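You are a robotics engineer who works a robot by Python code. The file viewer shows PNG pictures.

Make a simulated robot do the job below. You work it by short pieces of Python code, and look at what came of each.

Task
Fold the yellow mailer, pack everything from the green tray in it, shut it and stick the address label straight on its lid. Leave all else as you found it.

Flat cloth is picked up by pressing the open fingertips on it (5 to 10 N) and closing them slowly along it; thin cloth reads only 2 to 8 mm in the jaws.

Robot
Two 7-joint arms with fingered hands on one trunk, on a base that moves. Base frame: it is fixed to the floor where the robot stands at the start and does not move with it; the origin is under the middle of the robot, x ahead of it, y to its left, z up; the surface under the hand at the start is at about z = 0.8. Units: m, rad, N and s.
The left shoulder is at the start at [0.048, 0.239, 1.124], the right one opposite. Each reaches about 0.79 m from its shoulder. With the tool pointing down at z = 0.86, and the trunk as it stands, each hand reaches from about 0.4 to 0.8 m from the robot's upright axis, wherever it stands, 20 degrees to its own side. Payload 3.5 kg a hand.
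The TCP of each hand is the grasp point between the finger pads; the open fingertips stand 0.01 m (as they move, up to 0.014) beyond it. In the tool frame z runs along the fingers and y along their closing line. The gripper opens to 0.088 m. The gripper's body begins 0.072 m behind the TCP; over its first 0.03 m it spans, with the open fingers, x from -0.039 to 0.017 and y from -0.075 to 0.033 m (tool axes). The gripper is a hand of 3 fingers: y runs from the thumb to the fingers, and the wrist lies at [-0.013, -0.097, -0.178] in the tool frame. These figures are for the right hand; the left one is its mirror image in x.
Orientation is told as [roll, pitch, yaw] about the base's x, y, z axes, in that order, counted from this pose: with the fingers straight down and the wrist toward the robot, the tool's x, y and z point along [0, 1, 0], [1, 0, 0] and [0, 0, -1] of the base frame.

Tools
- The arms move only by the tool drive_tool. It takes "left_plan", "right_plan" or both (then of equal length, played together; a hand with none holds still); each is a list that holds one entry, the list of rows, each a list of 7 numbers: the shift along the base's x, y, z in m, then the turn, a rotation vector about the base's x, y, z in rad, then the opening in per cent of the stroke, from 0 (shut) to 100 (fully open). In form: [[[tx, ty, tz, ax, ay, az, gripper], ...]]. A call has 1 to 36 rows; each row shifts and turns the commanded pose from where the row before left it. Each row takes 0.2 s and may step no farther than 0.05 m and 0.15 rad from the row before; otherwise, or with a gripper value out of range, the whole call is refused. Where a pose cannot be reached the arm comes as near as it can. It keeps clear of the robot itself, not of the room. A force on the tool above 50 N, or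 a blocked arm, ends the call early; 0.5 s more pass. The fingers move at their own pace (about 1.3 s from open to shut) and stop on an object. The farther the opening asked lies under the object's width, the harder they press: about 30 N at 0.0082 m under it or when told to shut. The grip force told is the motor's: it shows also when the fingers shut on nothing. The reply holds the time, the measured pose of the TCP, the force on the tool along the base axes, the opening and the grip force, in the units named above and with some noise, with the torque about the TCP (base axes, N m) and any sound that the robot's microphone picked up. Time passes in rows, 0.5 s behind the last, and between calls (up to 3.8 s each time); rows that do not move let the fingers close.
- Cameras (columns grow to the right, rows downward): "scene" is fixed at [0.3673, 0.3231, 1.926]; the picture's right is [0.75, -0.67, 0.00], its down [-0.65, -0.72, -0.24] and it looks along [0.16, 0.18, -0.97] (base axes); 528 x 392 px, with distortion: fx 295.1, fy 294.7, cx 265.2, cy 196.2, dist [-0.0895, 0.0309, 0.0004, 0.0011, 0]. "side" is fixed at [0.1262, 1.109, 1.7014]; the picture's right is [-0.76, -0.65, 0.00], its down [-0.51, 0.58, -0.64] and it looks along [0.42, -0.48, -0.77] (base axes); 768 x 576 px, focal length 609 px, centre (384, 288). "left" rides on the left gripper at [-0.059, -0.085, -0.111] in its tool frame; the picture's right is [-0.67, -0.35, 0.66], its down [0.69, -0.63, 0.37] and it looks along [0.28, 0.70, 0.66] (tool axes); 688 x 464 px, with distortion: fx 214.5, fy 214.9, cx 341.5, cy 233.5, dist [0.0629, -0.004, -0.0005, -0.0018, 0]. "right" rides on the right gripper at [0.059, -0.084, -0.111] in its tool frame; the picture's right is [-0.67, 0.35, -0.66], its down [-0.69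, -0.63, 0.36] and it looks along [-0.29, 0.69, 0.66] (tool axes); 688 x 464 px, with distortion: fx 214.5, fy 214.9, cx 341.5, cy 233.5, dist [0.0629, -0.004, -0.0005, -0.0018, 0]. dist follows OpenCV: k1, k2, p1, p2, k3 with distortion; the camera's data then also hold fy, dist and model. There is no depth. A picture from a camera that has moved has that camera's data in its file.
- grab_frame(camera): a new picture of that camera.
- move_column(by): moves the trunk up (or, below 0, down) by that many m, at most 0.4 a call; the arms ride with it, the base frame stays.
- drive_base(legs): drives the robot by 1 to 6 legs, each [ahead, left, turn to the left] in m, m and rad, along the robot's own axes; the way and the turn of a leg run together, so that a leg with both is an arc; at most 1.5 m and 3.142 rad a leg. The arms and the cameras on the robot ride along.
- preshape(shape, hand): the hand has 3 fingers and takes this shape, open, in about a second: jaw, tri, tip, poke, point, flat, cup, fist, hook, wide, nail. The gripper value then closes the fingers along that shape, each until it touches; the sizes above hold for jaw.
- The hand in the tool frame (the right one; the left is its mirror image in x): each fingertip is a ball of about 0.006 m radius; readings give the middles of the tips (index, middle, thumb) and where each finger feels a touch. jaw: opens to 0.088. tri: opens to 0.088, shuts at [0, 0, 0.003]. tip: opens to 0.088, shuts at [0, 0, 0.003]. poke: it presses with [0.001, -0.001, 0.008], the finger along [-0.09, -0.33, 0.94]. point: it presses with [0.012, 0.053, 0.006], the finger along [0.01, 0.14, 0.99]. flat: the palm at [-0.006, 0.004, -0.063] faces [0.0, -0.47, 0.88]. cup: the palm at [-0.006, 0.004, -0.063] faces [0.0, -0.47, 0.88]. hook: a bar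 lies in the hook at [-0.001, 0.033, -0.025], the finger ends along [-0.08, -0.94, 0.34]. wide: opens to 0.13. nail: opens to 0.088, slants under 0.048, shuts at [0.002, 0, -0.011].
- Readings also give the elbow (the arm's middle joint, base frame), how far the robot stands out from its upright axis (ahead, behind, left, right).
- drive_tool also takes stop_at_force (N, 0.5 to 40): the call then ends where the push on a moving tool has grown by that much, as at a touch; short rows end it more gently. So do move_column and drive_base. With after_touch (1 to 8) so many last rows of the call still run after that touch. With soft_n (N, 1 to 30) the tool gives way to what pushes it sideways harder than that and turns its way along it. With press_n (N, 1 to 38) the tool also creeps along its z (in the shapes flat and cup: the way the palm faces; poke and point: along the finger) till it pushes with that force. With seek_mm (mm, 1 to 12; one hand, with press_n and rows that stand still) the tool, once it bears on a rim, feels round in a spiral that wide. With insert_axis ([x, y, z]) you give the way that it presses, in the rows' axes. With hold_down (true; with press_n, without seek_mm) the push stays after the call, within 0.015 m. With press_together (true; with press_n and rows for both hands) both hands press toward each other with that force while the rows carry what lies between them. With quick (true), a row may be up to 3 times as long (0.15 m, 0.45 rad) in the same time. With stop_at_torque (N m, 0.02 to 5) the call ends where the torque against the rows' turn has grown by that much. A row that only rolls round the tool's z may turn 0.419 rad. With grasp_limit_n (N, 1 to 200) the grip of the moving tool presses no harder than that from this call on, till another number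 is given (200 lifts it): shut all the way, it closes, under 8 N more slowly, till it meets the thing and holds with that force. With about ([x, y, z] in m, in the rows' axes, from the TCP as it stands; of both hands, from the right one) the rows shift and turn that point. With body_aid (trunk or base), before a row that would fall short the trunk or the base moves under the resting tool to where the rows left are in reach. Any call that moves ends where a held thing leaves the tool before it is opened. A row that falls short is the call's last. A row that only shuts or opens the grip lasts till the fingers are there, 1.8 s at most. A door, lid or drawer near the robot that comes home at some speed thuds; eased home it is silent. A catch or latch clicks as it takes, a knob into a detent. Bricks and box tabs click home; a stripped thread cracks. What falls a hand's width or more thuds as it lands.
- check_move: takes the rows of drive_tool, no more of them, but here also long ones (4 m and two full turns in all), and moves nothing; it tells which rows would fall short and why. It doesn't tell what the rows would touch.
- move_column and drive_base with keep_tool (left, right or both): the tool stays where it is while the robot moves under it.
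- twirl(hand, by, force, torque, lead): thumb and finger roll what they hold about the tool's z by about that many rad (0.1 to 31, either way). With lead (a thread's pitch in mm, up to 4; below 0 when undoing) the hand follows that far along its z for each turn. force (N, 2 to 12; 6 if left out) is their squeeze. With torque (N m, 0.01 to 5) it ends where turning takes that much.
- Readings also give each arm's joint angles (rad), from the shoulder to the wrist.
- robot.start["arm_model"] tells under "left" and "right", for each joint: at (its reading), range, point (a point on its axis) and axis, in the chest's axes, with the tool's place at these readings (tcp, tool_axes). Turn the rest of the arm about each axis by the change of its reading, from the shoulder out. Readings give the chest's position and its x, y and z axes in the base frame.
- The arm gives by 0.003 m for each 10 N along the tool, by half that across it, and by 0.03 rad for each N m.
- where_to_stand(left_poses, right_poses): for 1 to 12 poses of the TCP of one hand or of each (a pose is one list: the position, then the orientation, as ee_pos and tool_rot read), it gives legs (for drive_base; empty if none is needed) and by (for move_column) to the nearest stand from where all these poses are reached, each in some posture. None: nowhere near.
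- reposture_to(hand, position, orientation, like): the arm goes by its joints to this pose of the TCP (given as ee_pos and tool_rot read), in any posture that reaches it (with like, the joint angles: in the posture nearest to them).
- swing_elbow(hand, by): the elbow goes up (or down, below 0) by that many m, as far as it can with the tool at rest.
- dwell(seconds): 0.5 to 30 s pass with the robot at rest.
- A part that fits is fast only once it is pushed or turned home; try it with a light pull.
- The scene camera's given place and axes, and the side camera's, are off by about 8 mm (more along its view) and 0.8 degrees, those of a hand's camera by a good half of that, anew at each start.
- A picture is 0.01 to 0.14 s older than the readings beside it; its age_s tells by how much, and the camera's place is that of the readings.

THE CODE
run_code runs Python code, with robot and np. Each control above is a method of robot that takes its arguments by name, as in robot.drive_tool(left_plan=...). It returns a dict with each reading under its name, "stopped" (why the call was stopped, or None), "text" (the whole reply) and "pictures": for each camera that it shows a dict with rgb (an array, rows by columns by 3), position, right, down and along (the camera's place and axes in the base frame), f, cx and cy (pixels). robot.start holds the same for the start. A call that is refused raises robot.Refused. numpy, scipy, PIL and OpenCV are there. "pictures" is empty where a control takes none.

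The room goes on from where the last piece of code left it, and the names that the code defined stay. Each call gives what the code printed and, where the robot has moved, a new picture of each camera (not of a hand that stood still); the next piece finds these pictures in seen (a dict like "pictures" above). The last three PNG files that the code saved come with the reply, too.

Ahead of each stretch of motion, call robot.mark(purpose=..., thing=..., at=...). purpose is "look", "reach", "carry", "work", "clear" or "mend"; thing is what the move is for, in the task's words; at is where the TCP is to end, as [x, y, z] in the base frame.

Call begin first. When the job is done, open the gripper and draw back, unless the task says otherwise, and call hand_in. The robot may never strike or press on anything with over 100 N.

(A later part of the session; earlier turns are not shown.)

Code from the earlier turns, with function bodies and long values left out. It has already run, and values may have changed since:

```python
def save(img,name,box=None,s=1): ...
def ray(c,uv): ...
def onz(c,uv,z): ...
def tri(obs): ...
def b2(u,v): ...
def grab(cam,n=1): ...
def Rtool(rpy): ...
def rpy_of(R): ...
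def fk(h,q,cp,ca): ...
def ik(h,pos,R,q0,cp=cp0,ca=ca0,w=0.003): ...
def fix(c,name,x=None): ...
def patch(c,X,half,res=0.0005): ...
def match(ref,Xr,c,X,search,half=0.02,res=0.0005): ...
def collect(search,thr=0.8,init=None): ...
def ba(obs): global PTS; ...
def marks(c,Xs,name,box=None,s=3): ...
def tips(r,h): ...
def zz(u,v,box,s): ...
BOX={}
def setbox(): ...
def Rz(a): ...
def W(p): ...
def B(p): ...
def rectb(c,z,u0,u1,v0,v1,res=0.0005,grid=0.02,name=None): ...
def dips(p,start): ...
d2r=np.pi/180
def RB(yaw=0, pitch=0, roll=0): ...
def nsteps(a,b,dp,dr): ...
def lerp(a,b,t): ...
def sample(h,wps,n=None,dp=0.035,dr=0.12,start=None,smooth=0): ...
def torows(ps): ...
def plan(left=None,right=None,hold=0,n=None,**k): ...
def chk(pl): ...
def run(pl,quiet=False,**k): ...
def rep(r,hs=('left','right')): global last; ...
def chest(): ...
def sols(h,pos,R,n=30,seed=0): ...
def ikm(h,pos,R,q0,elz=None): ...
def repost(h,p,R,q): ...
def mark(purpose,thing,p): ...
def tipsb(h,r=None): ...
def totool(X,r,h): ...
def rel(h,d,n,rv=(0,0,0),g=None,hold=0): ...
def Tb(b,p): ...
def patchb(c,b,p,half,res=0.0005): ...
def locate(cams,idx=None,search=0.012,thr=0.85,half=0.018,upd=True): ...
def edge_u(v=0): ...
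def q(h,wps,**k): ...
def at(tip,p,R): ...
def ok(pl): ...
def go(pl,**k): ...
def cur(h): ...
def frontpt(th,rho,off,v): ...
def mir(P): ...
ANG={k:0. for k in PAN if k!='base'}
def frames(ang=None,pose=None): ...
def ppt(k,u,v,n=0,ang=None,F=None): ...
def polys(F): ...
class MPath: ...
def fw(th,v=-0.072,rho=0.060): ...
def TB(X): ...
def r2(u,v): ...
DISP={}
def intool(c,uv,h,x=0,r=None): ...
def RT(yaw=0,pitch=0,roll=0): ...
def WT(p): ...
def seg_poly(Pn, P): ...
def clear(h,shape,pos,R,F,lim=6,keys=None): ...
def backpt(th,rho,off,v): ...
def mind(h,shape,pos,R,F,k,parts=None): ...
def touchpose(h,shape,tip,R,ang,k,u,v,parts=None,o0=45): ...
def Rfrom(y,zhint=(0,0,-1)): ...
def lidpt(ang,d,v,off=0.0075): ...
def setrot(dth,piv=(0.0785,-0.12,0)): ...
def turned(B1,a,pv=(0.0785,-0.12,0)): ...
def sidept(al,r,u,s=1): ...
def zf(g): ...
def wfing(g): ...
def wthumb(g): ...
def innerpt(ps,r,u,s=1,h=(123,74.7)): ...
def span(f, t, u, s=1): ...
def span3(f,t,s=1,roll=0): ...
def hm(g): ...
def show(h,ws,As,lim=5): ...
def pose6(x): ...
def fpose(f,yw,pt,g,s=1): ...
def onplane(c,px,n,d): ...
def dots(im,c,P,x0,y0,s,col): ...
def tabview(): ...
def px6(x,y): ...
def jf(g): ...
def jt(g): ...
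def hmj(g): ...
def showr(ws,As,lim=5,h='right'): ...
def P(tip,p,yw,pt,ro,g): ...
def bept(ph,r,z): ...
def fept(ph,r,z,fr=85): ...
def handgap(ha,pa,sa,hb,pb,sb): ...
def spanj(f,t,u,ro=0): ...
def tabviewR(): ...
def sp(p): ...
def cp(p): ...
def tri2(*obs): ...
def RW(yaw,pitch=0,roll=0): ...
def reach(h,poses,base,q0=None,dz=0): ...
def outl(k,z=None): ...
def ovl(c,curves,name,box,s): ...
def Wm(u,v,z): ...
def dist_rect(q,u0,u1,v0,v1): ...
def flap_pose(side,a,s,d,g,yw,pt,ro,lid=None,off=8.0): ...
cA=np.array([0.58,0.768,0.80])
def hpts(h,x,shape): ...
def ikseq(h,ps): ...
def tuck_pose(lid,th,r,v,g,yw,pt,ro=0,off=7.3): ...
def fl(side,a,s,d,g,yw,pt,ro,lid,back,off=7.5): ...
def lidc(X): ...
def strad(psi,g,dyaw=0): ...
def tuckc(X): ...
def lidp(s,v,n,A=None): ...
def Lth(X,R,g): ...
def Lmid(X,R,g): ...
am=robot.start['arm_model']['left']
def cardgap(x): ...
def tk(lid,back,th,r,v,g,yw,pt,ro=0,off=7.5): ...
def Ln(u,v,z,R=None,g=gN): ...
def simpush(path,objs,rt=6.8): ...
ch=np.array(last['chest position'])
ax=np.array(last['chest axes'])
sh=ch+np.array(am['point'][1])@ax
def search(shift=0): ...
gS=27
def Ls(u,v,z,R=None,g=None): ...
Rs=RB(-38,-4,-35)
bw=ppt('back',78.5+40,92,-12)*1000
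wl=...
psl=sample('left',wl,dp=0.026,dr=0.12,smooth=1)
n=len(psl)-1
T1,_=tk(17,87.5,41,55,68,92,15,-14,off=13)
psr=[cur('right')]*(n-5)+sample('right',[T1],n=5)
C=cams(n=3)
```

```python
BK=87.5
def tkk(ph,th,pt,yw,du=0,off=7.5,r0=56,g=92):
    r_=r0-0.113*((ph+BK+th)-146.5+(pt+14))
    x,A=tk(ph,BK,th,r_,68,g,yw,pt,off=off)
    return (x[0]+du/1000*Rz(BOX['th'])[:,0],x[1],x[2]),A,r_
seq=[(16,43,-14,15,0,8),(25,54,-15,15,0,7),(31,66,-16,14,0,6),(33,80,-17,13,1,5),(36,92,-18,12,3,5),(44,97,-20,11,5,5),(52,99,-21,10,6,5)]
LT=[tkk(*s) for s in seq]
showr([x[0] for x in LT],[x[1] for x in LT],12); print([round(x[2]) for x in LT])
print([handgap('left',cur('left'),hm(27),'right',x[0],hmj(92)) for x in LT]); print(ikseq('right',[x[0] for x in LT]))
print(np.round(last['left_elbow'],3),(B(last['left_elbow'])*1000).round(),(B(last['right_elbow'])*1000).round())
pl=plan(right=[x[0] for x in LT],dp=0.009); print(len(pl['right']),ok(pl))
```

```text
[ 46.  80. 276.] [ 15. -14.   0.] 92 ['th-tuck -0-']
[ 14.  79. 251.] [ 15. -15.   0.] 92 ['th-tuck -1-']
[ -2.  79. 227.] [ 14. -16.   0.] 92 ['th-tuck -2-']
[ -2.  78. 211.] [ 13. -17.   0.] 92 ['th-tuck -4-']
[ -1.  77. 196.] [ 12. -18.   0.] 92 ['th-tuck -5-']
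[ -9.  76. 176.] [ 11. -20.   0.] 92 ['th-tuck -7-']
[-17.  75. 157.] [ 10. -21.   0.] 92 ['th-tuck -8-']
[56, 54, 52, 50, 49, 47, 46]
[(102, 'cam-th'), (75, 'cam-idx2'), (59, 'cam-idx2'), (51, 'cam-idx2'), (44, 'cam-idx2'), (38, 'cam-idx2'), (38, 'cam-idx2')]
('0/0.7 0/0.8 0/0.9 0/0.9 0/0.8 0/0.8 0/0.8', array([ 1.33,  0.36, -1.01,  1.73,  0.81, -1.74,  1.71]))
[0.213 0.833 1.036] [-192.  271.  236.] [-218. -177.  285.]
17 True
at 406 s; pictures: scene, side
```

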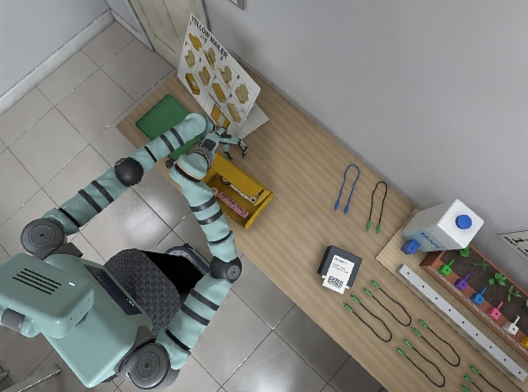

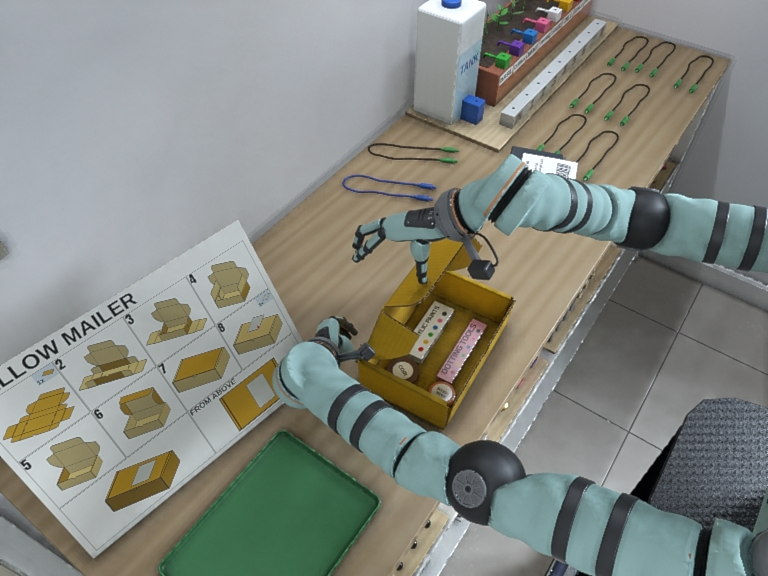

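```python
mark('work','lid and tuck flap of the yellow mailer, fold them down',LT[-1][0][0])
r=run(pl); rep(r,['left'])
C=cams(n=3)
ANG.update(lid=52,tuck=98,back=87.5); BOX['c']=BOX['c']+0.005*Rz(BOX['th'])[:,0]
fit([C[0],C[1],C[2],C[3]],['back','lid','tuck','duL'],rads=(0.014,0.01,0.006,0.004,0.003))
views(C,(0,3)); print(tuckc(tips(last,'right')),tipsb('left')); save(C[2]['rgb'],'c.png',s=1.4)
```

```text
t 409.6 stopped None ["right joints allow a turn about the tool's z of: [0.873, -2.793]"]
  right uvz [-19.8  75.3 158.8] y/p/r [ 10.4 -20.7   0.2] F [-3.4  0.5  2.8] w 0.079 g 0.0 [('right_touch', [None, None, [-0.0012, -0.043, 0.006]])]
t 409.6 stopped None ["right joints allow a turn about the tool's z of: [0.873, -2.793]"]
  left uvz [112.   80.4  44.7] y/p/r [-38.   -4.  -35.1] F [ 3.1 -0.6 -0.8] w 0.0352 g 0.2 [('left_touch', [None, None, [-0.0047, -0.0366, -0.0138]])]
fit n [321, 328, 104, 200] med 0.69 x=452.5(-4.0,±0.1) y=603.1(-0.0,±0.1) th=9.8(-0.7,±0.1) back=88.1(+0.6,±0.2) lid=51.4(-0.6,±0.2) tuck=101.7(+3.7,±0.3) duL=101.7(-0.2,±0.3)
[[-25.1  87.2  51.8]
 [-27.3  73.3  54.1]
 [ 42.8  65.7  -6.1]] [[126.3  62.2  46.8]
 [134.   71.6  38.6]
 [ 89.6  93.   41.8]]
at 410 s; pictures: scene, right, side, a.png, b.png, c.png
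```

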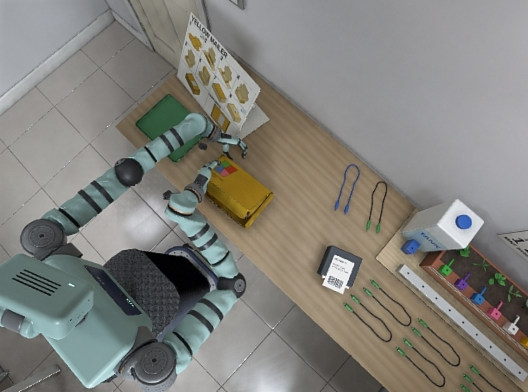

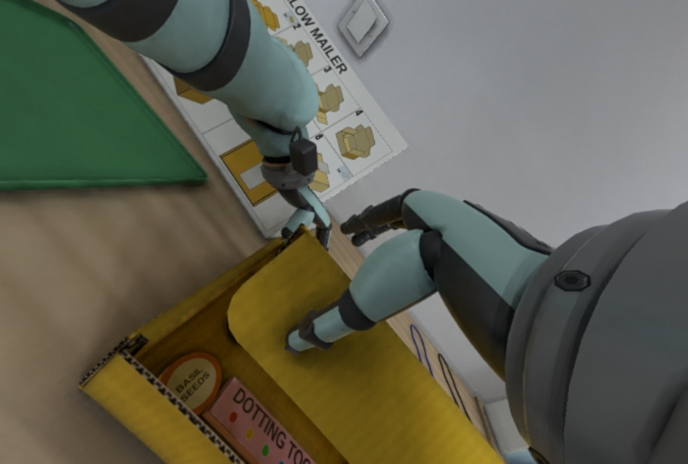

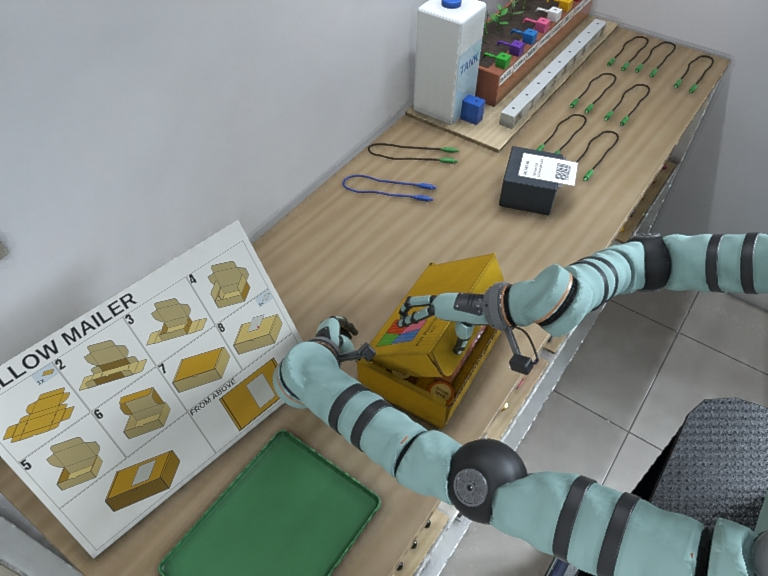

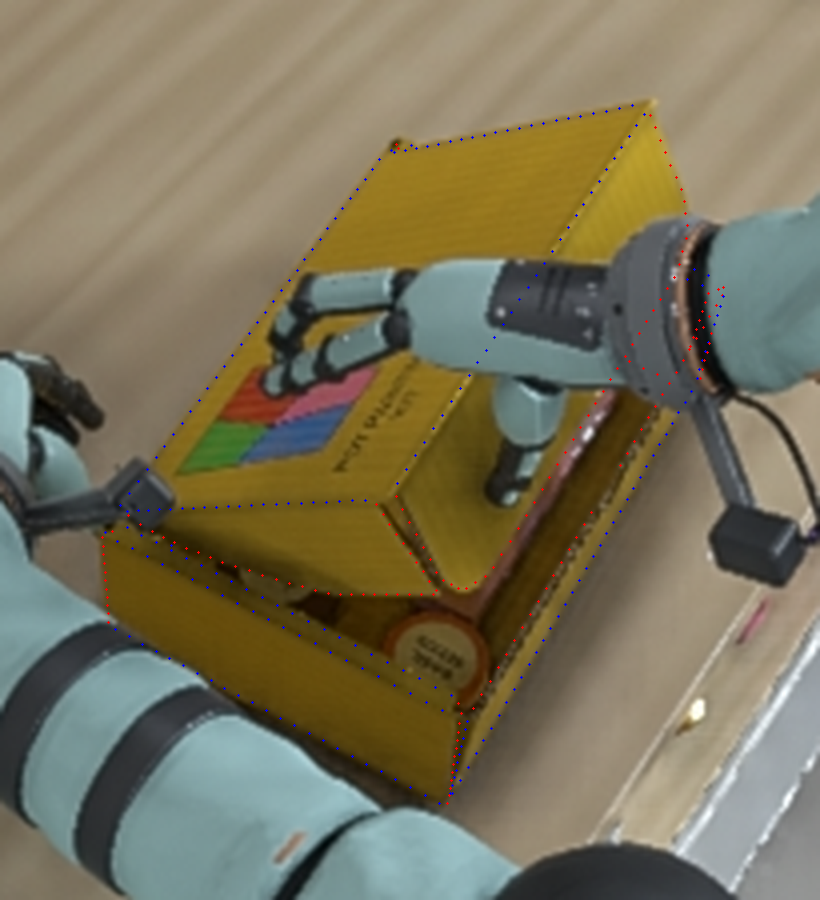

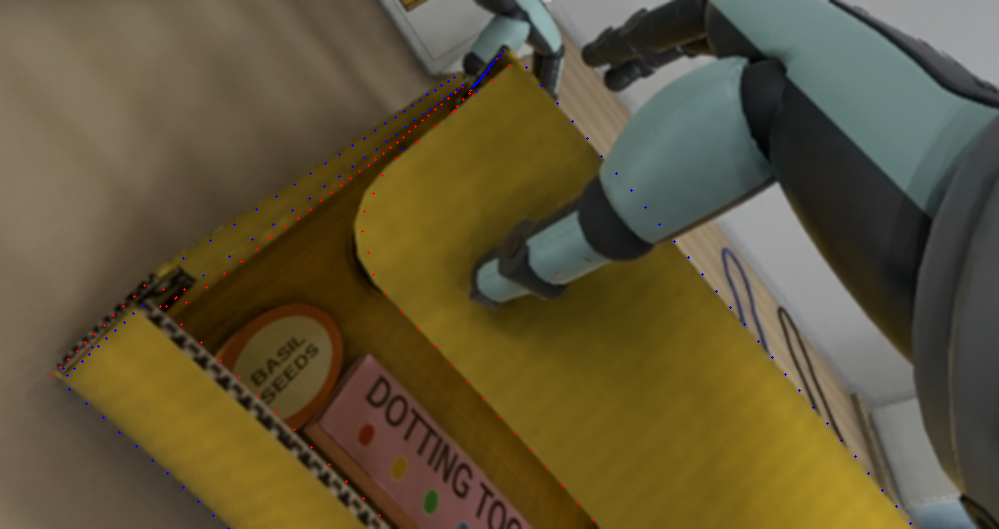

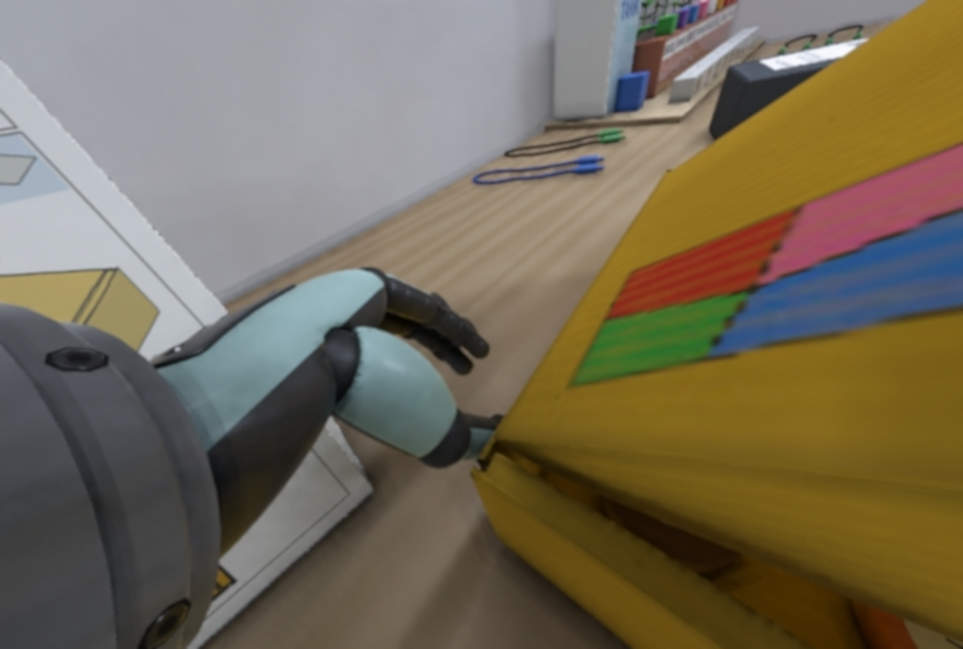

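```python
p,R,g=cur('right'); th0=p+R@jt(92)
hinge=ppt('lid',151,0,0); x=(B(th0)-hinge)*1000; rad=np.hypot(x[0],x[2]); pol=np.degrees(np.arctan2(x[2],-x[0])); print(hinge*1000,rad,pol,x[1])
def Rth(pol,rad,pt,yw,g=92,v=None):
    X=hinge*1000+np.array([-rad*np.cos(pol*d2r),x[1] if v is None else v,rad*np.sin(pol*d2r)])
    return P(jt,X,yw,pt,0,g)
wr=[Rth(pol-6,rad-1.5,-20.5,9.5),Rth(pol-11.5,rad-2.5,-20,9)]
r=go(plan(right=wr,dp=0.008)); rep(r,['left'])
C=cams(n=3)
ANG.update(lid=63,tuck=103)
fit([C[0],C[1],C[2],C[3]],['front','back','lid','tuck','duL'],rads=(0.01,0.006,0.004,0.003))
views(C,(0,3)); print(tuckc(tips(last,'right')),tipsb('right'))
print((ppt('tuck',374,0,-1.25)*1000).round(1),(ppt('front',-152.5,30,1.25)*1000).round(1))
```

```text
[80.9225  0.     74.1595] 157.5169900822517 24.261957509302796 66.2246523667973
t 411.1 stopped None ["right joints allow a turn about the tool's z of: [0.873, -2.967]"]
  right uvz [-27.9  73.1 126.4] y/p/r [  8.7 -19.9   0.1] F [-4.2 -0.1  1.8] w 0.0781 g 0.1 [('right_touch', [None, None, [-0.0011, -0.0433, 0.0039]])]
t 411.1 stopped None ["right joints allow a turn about the tool's z of: [0.873, -2.967]"]
  left uvz [110.   81.   44.6] y/p/r [-37.4  -3.9 -35.1] F [ 3.6  0.8 -1. ] w 0.0356 g 0.0 [('left_touch', [None, None, [-0.0048, -0.0364, -0.0131]])]
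fit n [316, 343, 110, 217] med 0.67 x=453.5(+1.0,±0.1) y=603.4(+0.2,±0.1) th=9.9(+0.1,±0.1) front=85.5(-2.1,±0.2) back=88.7(+0.6,±0.2) lid=61.8(-1.2,±0.2) tuck=102.1(-0.9,±0.3) duL=101.7(+0.0,±0.3)
[[ -9.6  84.1  69.5]
 [-11.1  70.1  71.5]
 [ 45.5  66.5  -4. ]] [[ 14.3  84.1 138.8]
 [ 16.7  70.1 139.7]
 [-72.3  66.5 108.1]]
[-76.3   0.   85.8] [-84.4  30.   74.1]
at 411 s; pictures: scene, right, side, a.png, b.png
```

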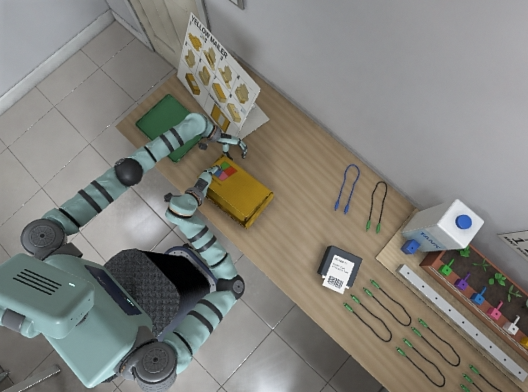

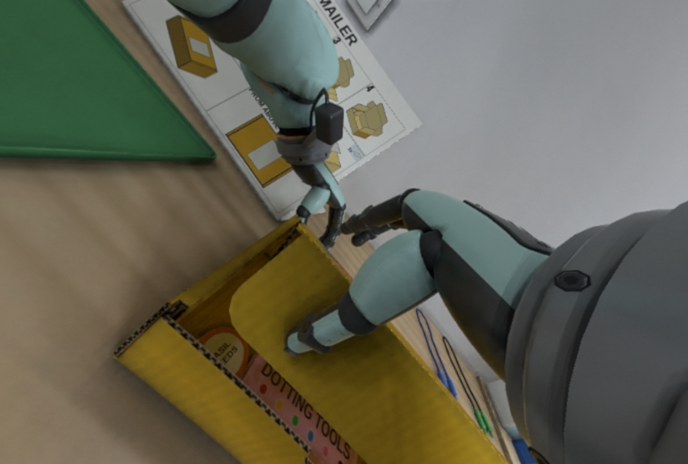

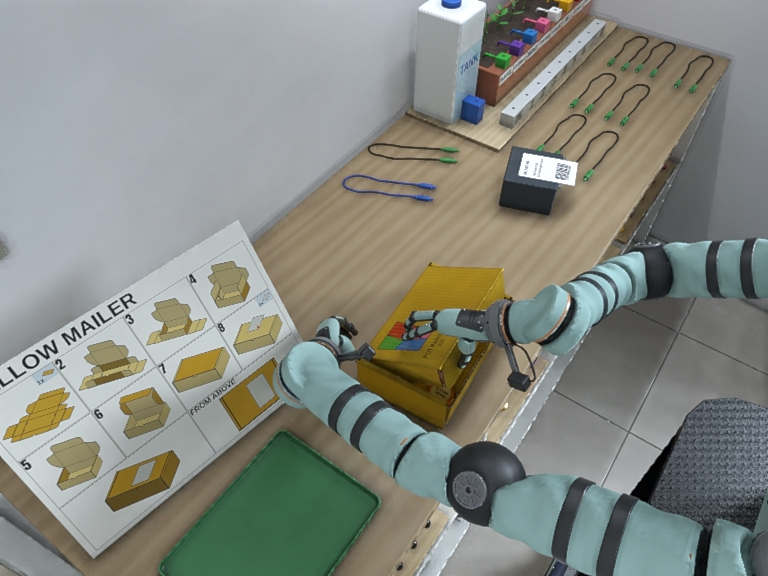

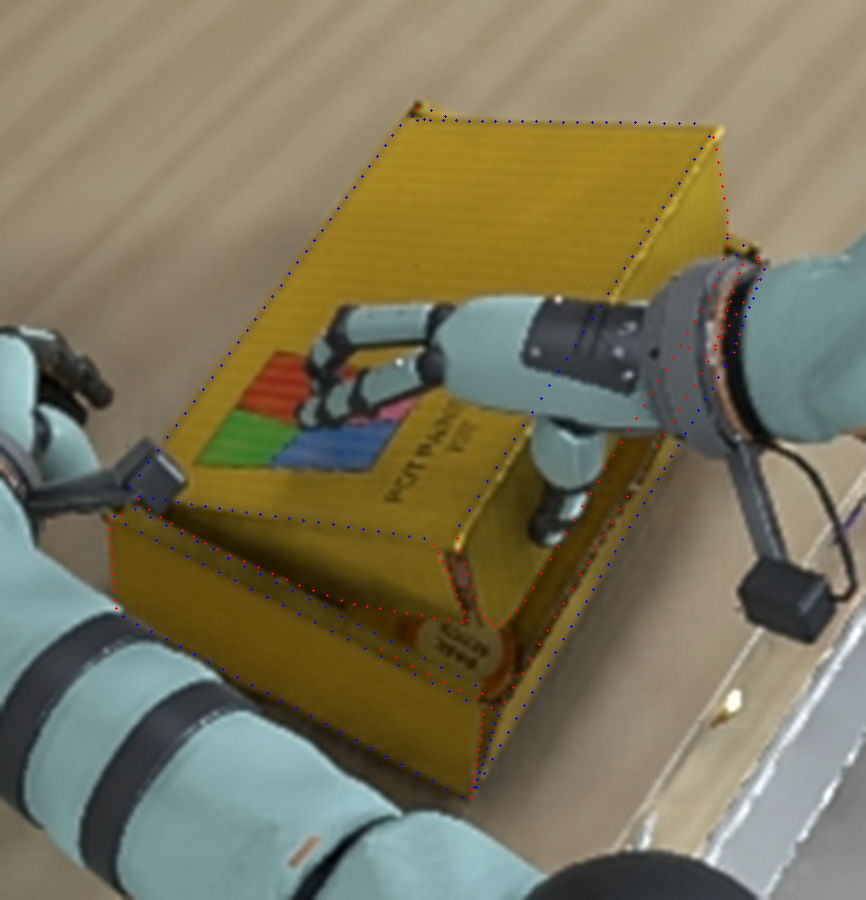

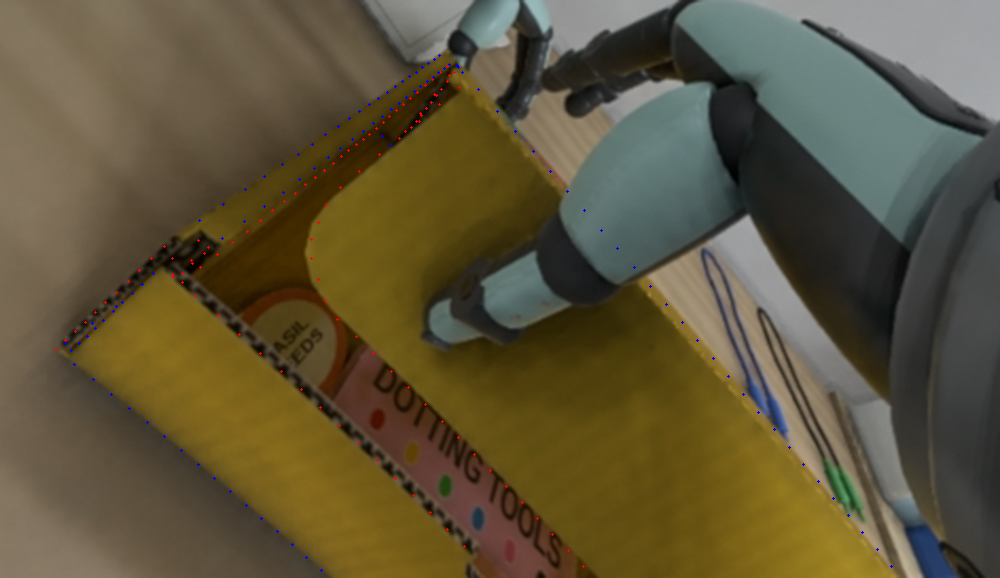

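```python
p,R,g=cur('right'); th0=p+R@jt(92)
hinge=ppt('lid',151,0,0); x=(B(th0)-hinge)*1000; rad=np.hypot(x[0],x[2]); pol=np.degrees(np.arctan2(x[2],-x[0])); print(hinge*1000,rad,pol,x[1])
wr=[Rth(8,rad-1,-19,8.5),Rth(4.2,rad-0.5,-18,8)]
showr(wr,[dict(lid=66.5,tuck=102),dict(lid=70.3,tuck=101.5)],12)
mark('work','tuck flap of the yellow mailer, put it in behind the front wall',wr[-1][0])
r=go(plan(right=wr,dp=0.005),stop_at_force=4); rep(r,['left'])
C=cams(n=3)
ANG.update(lid=70,tuck=102)
fit([C[0],C[1],C[2],C[3]],['front','back','lid','tuck','duL'],rads=(0.008,0.005,0.003))
views(C,(0,3)); print(tuckc(tips(last,'right')),tipsb('right'))
F=frames(ANG); print(lidc(tips(last,'right')))
print((ppt('tuck',374,0,-1.25)*1000).round(1),(ppt('front',-152.5,30,1.25)*1000).round(1))
```

```text
[80.1074  0.     74.1822] 153.94153030037322 12.458575919477287 66.75345120791452
[-29.  73. 113.] [  8. -19.   0.] 92 ['idx2-lid 11-', 'thenar-lid 3+', 'thenar-tuck 3-', 'th-lid 7+', 'th-tuck -8-']
[-30.  73. 102.] [  8. -18.   0.] 92 ['idx2-lid 6-', 'mid2-lid 6-', 'thenar-lid -0+', 'thenar-tuck -0-', 'th-front 9+', 'th-lid 4+', 'th-tuck -8-']
t 412.7 stopped None ["right joints allow a turn about the tool's z of: [0.873, -2.793]"]
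  right uvz [-28.9  73.1 102.5] y/p/r [  8.2 -17.8  -0.3] F [-5.6 -0.   2. ] w 0.0775 g 0.0 [('right_touch', [None, None, [-0.0007, -0.0426, 0.0033]])]
t 412.7 stopped None ["right joints allow a turn about the tool's z of: [0.873, -2.793]"]
  left uvz [109.3  80.9  44.6] y/p/r [-37.5  -3.9 -35.1] F [ 4.8  0.4 -1. ] w 0.0353 g 0.1 [('left_touch', [None, None, [-0.0038, -0.0372, -0.013]])]
fit n [311, 345, 109, 230] med 0.75 x=453.2(-0.2,±0.1) y=603.4(-0.0,±0.1) th=10.1(+0.2,±0.1) front=85.2(-0.3,±0.2) back=88.4(-0.4,±0.2) lid=71.8(+1.8,±0.2) tuck=97.7(-4.3,±0.5) duL=100.8(-0.9,±0.4)
[[-3.8 83.9 81.3]
 [-5.2 69.9 83.4]
 [41.5 66.7  1.3]] [[ 15.   83.9 113.3]
 [ 17.4  69.9 114.2]
 [-72.7  66.7  85.8]]
[[ 74.9  83.9 -14.6]
 [ 73.   69.9 -16.3]
 [148.1  66.7  41. ]]
[-80.8   0.   60.5] [-84.8  30.   74.1]
at 413 s; pictures: scene, right, side, a.png, b.png
```

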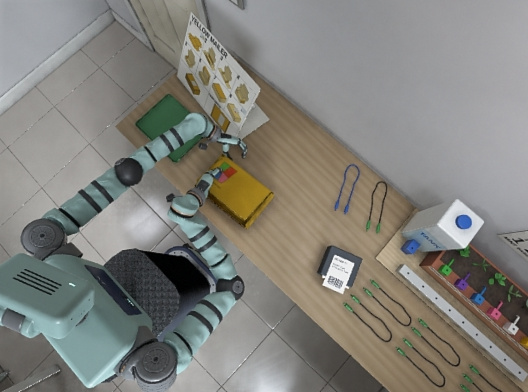

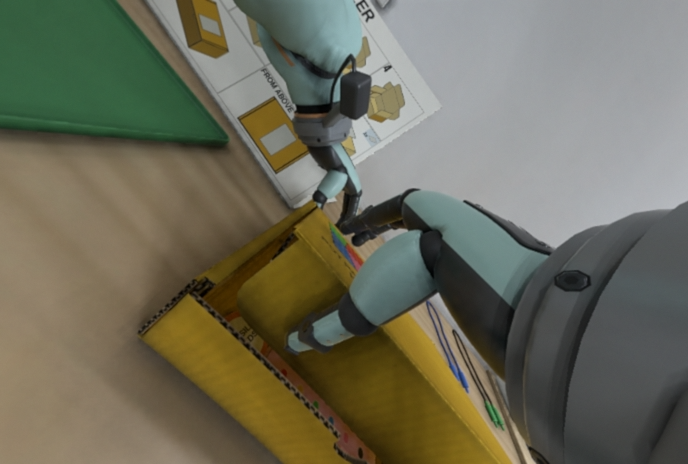

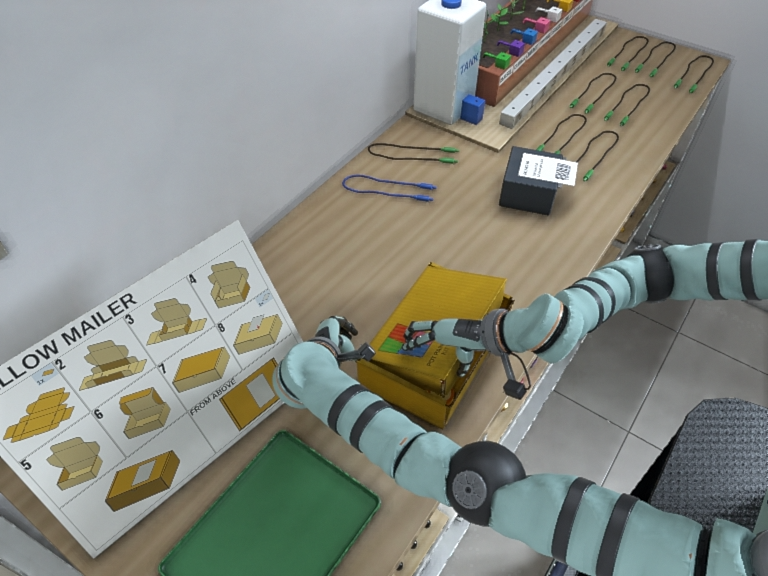

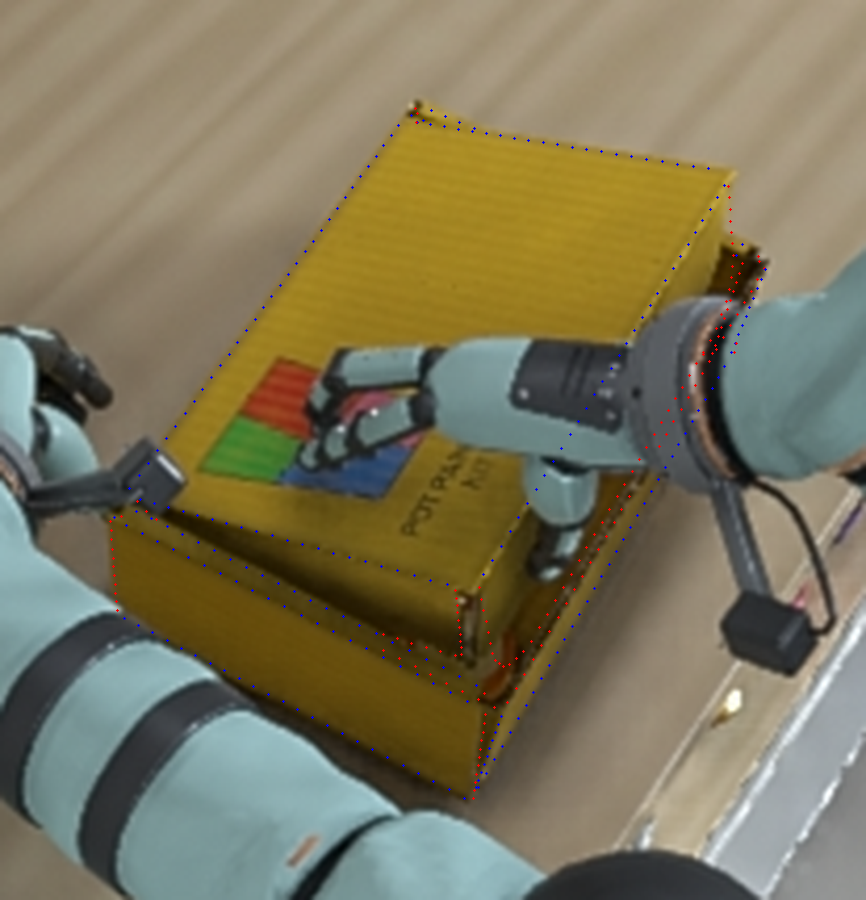

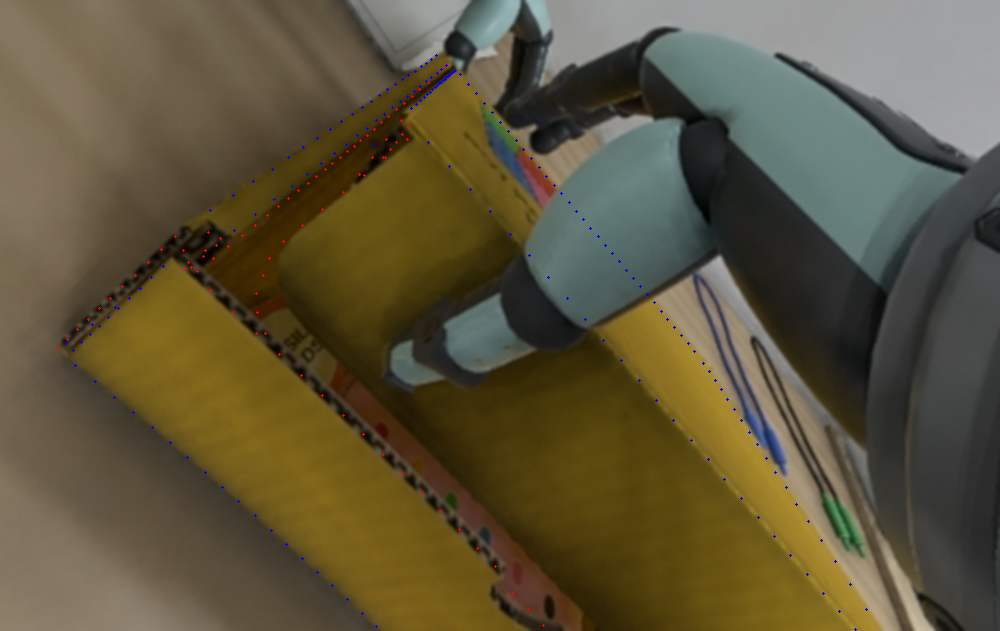

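```python
ANG['tuck']=104
def Rt(u,z,pt,yw=8): return P(jt,(u,66.7,z),yw,pt,0,92)
wr=[Rt(-76,86.5,-15),Rt(-101,88,-18.6)]
for x in wr: print(lidc(x[0]+x[1]@np.array([0.005,0.0465,0.003])))
r=go(plan(right=wr,dp=0.008,dr=0.03))
print(tipsb('right'),lidc(tips(last,'right')))
p,R,g=cur('right'); f0=p+R@np.array([0.005,0.0465,0.003])
hinge=ppt('lid',151,0,0); x=(B(f0)-hinge)*1000; rad=np.hypot(x[0],x[2]); pol=np.degrees(np.arctan2(x[2],-x[0])); print(rad,pol)
wp=[]
for a in np.linspace(pol,-0.5,9)[1:]:
    X=W(hinge+np.array([-rad*np.cos(a*d2r),x[1],rad*np.sin(a*d2r)])/1000); wp.append((X-R@np.array([0.005,0.0465,0.003]),R,g))
showr(wp[-2:-1],[dict(lid=91,tuck=84)],10)
mark('work','lid of the yellow mailer, press it shut',wp[-2][0])
r=go({'right':torows([(p,R,g)]+wp)},stop_at_force=14); rep(r,['left'])
C=cams(n=3); F=frames(ANG); print(tipsb('right'))
save(C[0]['rgb'],'a.png',box=(330,230,560,450),s=4); save(C[3]['rgb'],'b.png',s=1.5); save(C[2]['rgb'],'c.png',s=1.5)
```

```text
[ 76.3  84.2 -10.7]
[103.8  83.9  -8.3]
t 414.3 stopped None ["right joints allow a turn about the tool's z of: [0.698, -5.236]"]
  right uvz [-59.2  71.  104.7] y/p/r [  7.8 -18.7   0.3] F [ 2.5 -0.   2. ] w 0.0792 g 0.1 [('right_touch', [[0.0052, 0.0439, 0.0067], [-0.0089, 0.0434, 0.0067], None])]
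[[ -14.5   81.2  116.7]
 [ -13.2   68.   116.8]
 [-103.2   65.    87.3]] [[103.8  81.2  -7.8]
 [102.7  68.   -8.3]
 [177.4  65.   49.9]]
104.98831312300209 23.674395669831444
[-68.  71.  67.] [  8. -19.   0.] 92 ['idx2-lid -4-', 'mid2-lid -4-']
t 416.5 stopped None ["right joints allow a turn about the tool's z of: [0.873, -5.236]"]
  right uvz [-69.5  71.3  66.3] y/p/r [  7.8 -19.3   0.3] F [-2.3 -0.3  7.2] w 0.0798 g 0.0 [('right_touch', [[0.0053, 0.044, 0.0074], [-0.0101, 0.0486, 0.0105], None])]
t 416.5 stopped None ["right joints allow a turn about the tool's z of: [0.873, -5.236]"]
  left uvz [108.1  78.2  44.5] y/p/r [-37.5  -4.  -35.1] F [-0.3  0.7 -0.1] w 0.0358 g 0.0 
[[ -26.8   81.6   78.3]
 [ -23.7   68.3   78.8]
 [-113.3   65.3   48.5]]
at 417 s; pictures: scene, right, side, a.png, b.png, c.png
```

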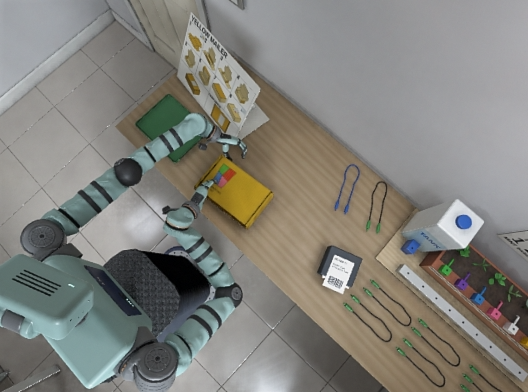

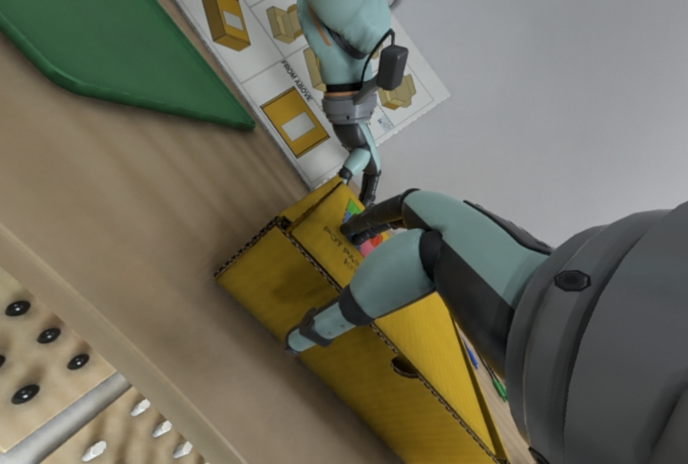

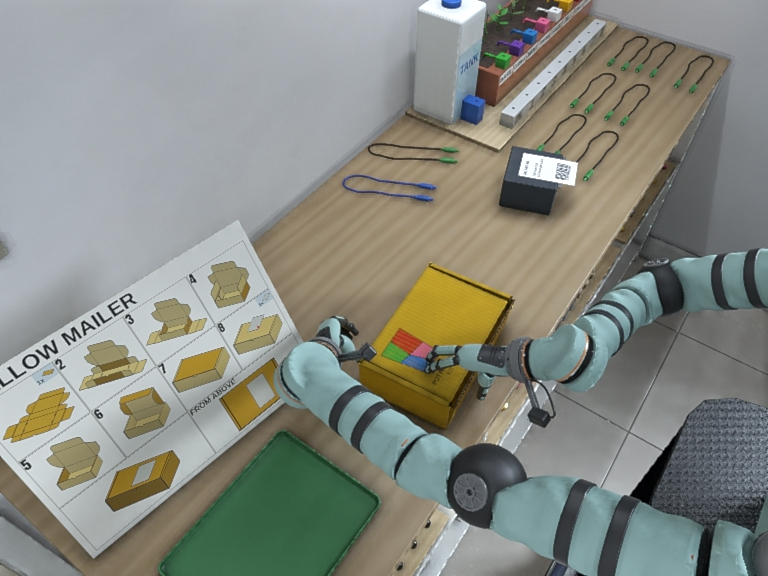

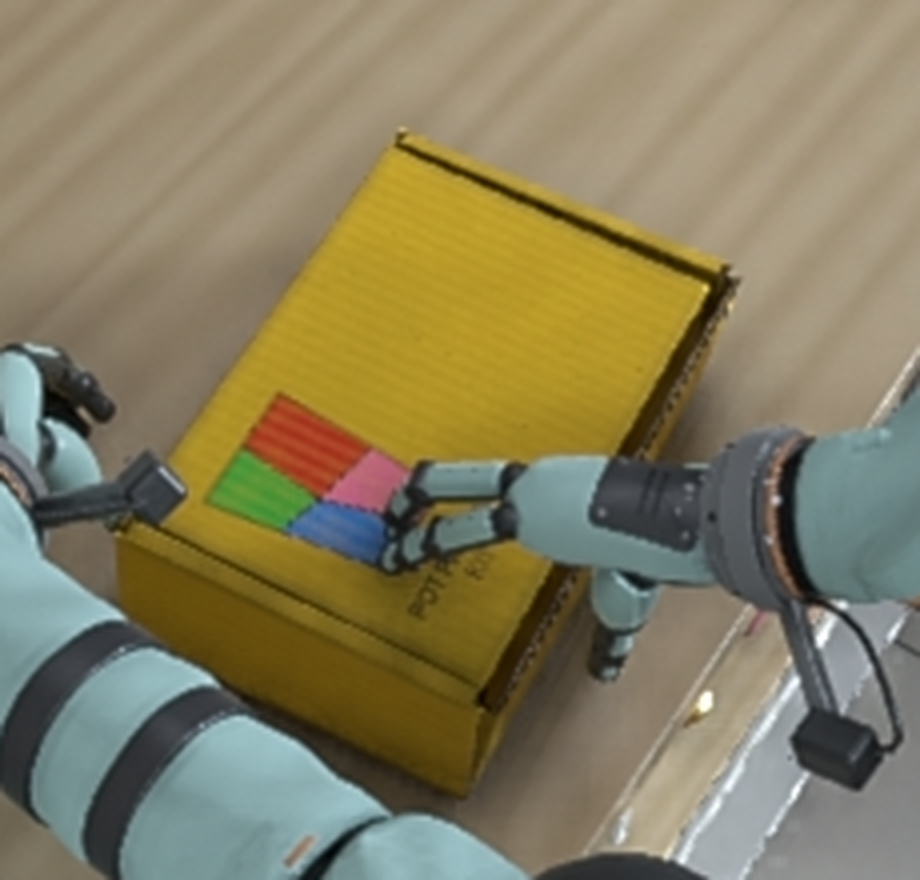

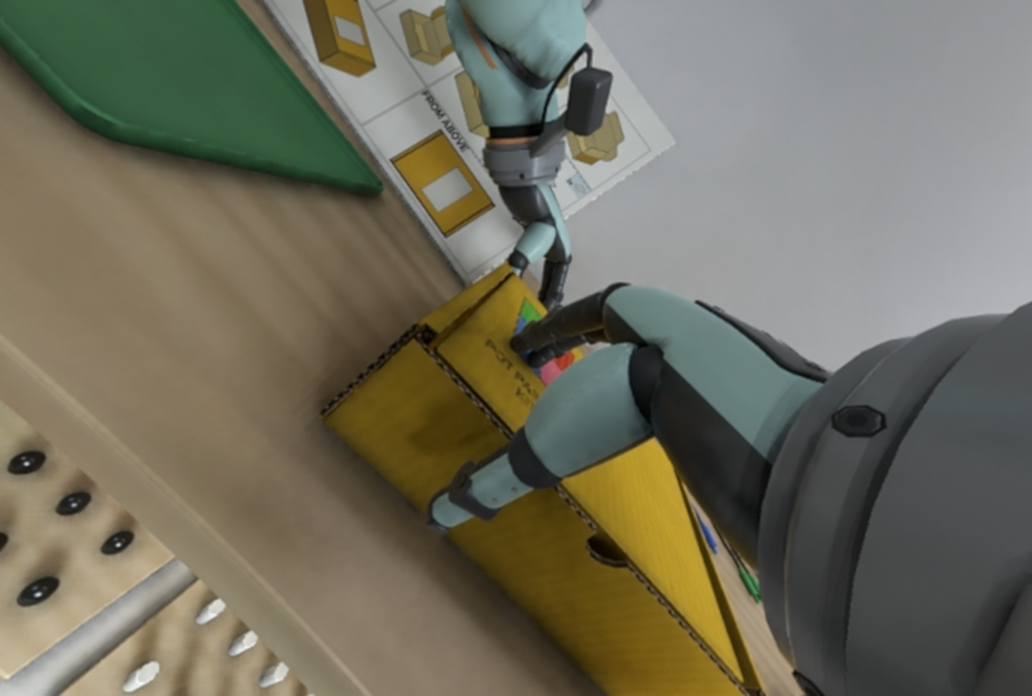

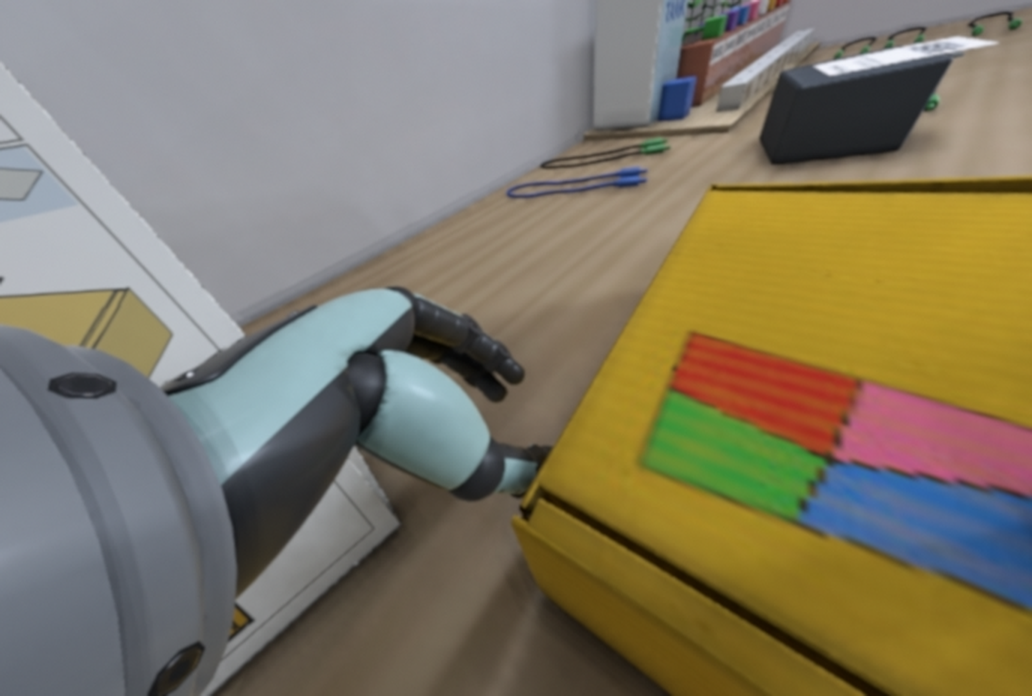

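```python
print(DISP)
C=cams(n=5)
save(C[0]['rgb'],'a.png',box=(490,130,590,220),s=10)
save(C[1]['rgb'],'b.png',box=(305,235,375,305),s=12)
save(C[2]['rgb'],'c.png',box=(490,10,688,130),s=5.5)
```

```text
{'top back left': array([0.5816, 0.2159, 0.8708]), 'top back right': array([0.6299, 0.109 , 0.8715]), 'top front left': array([0.4827, 0.171 , 0.8756]), 'bot front left': array([0.4849, 0.1719, 0.805 ]), 'lab back left': array([0.5668, 0.186 , 0.8739]), 'lab back right': array([0.5982, 0.1162, 0.8749]), 'lab front left': array([0.4626, 0.1391, 0.8749]), 'lab front right': array([0.494 , 0.0701, 0.8764])}
at 417 s; pictures: a.png, b.png, c.png
```

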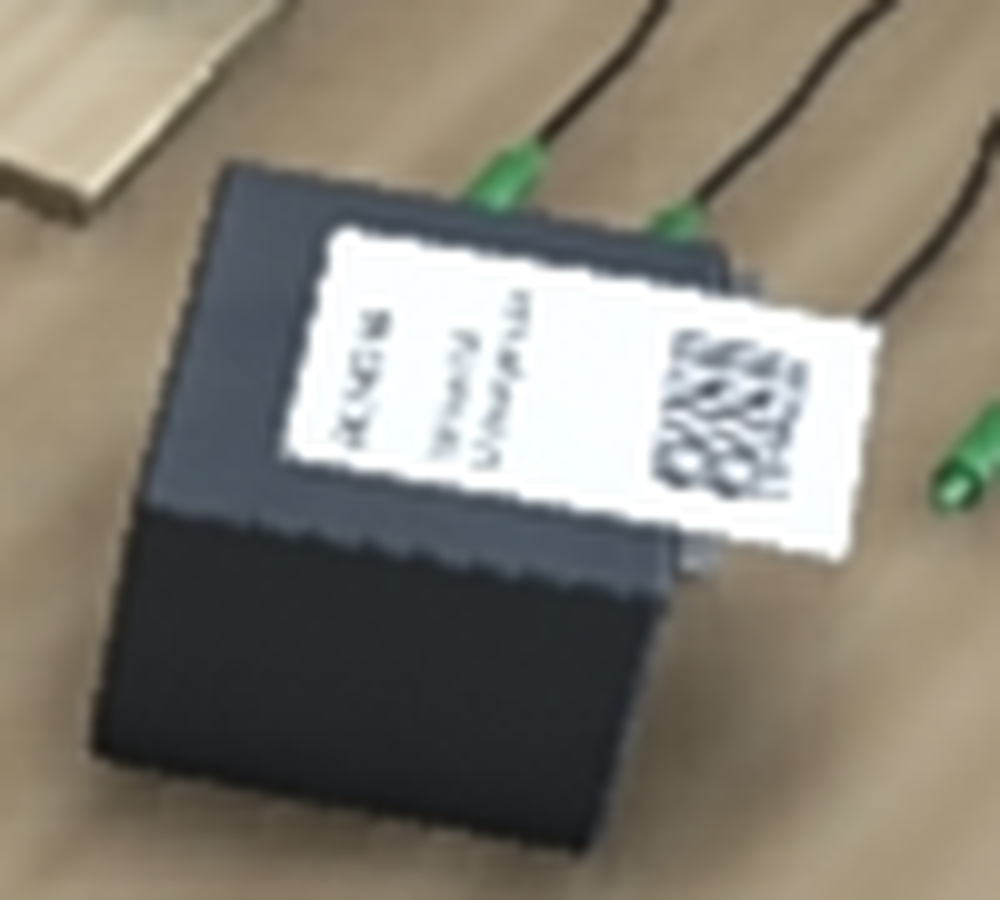

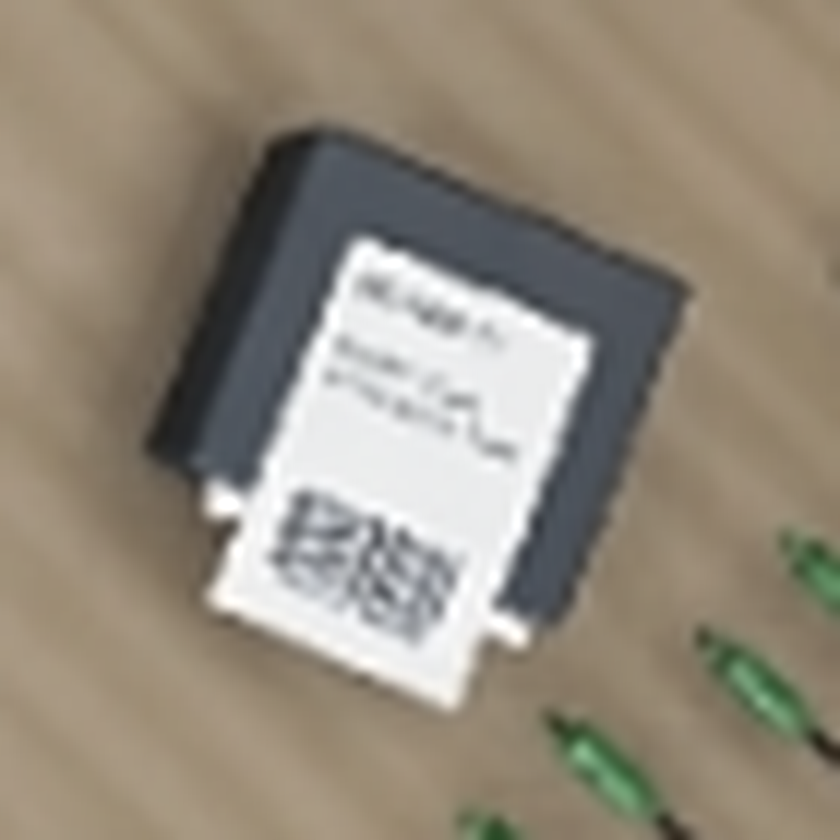

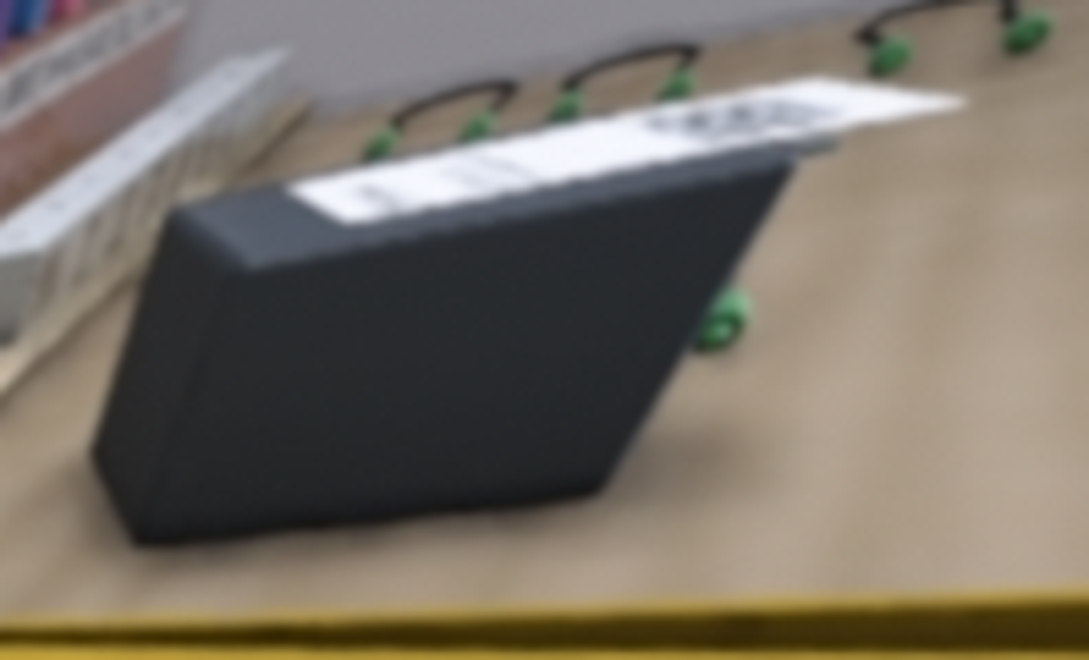

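```python
p,R,g=cur('right'); eu=Rz(BOX['th'])[:,0]
mark('clear','lid of the yellow mailer',p+[0,0,0.035])
r=go({'right':torows([(p,R,g),(p+[0,0,0.005],R,g),(p+[0,0,0.016]-0.002*eu,R,g),(p+[0,0,0.036]-0.006*eu,R,g)])})
C=cams(n=4)
ANG.update(lid=91,tuck=85,back=88)
fit([C[0],C[1],C[2],C[3]],['front','back','lid'],rads=(0.008,0.005,0.003))
views(C,(0,2)); save(C[3]['rgb'],'c.png',s=1.5)
print((ppt('lid',306,0,-1.25)*1000).round(1))
```

```text
t 418.1 stopped None ["right joints allow a turn about the tool's z of: [0.698, -5.411]"]
  right uvz [-74.4  72.   99.6] y/p/r [  7.8 -18.7   0.3] F [ 0.2 -0.1  0.3] w 0.081 g 0.1 
fit n [330, 331, 138, 318] med 0.73 x=451.7(-1.6,±0.1) y=602.5(-0.9,±0.1) th=11.1(+1.0,±0.1) front=87.6(+2.4,±0.2) back=89.8(+1.8,±0.1) lid=91.3(+0.3,±0.2)
[-76.2   0.   72.7]
at 418 s; pictures: scene, right, side, a.png, b.png, c.png
```

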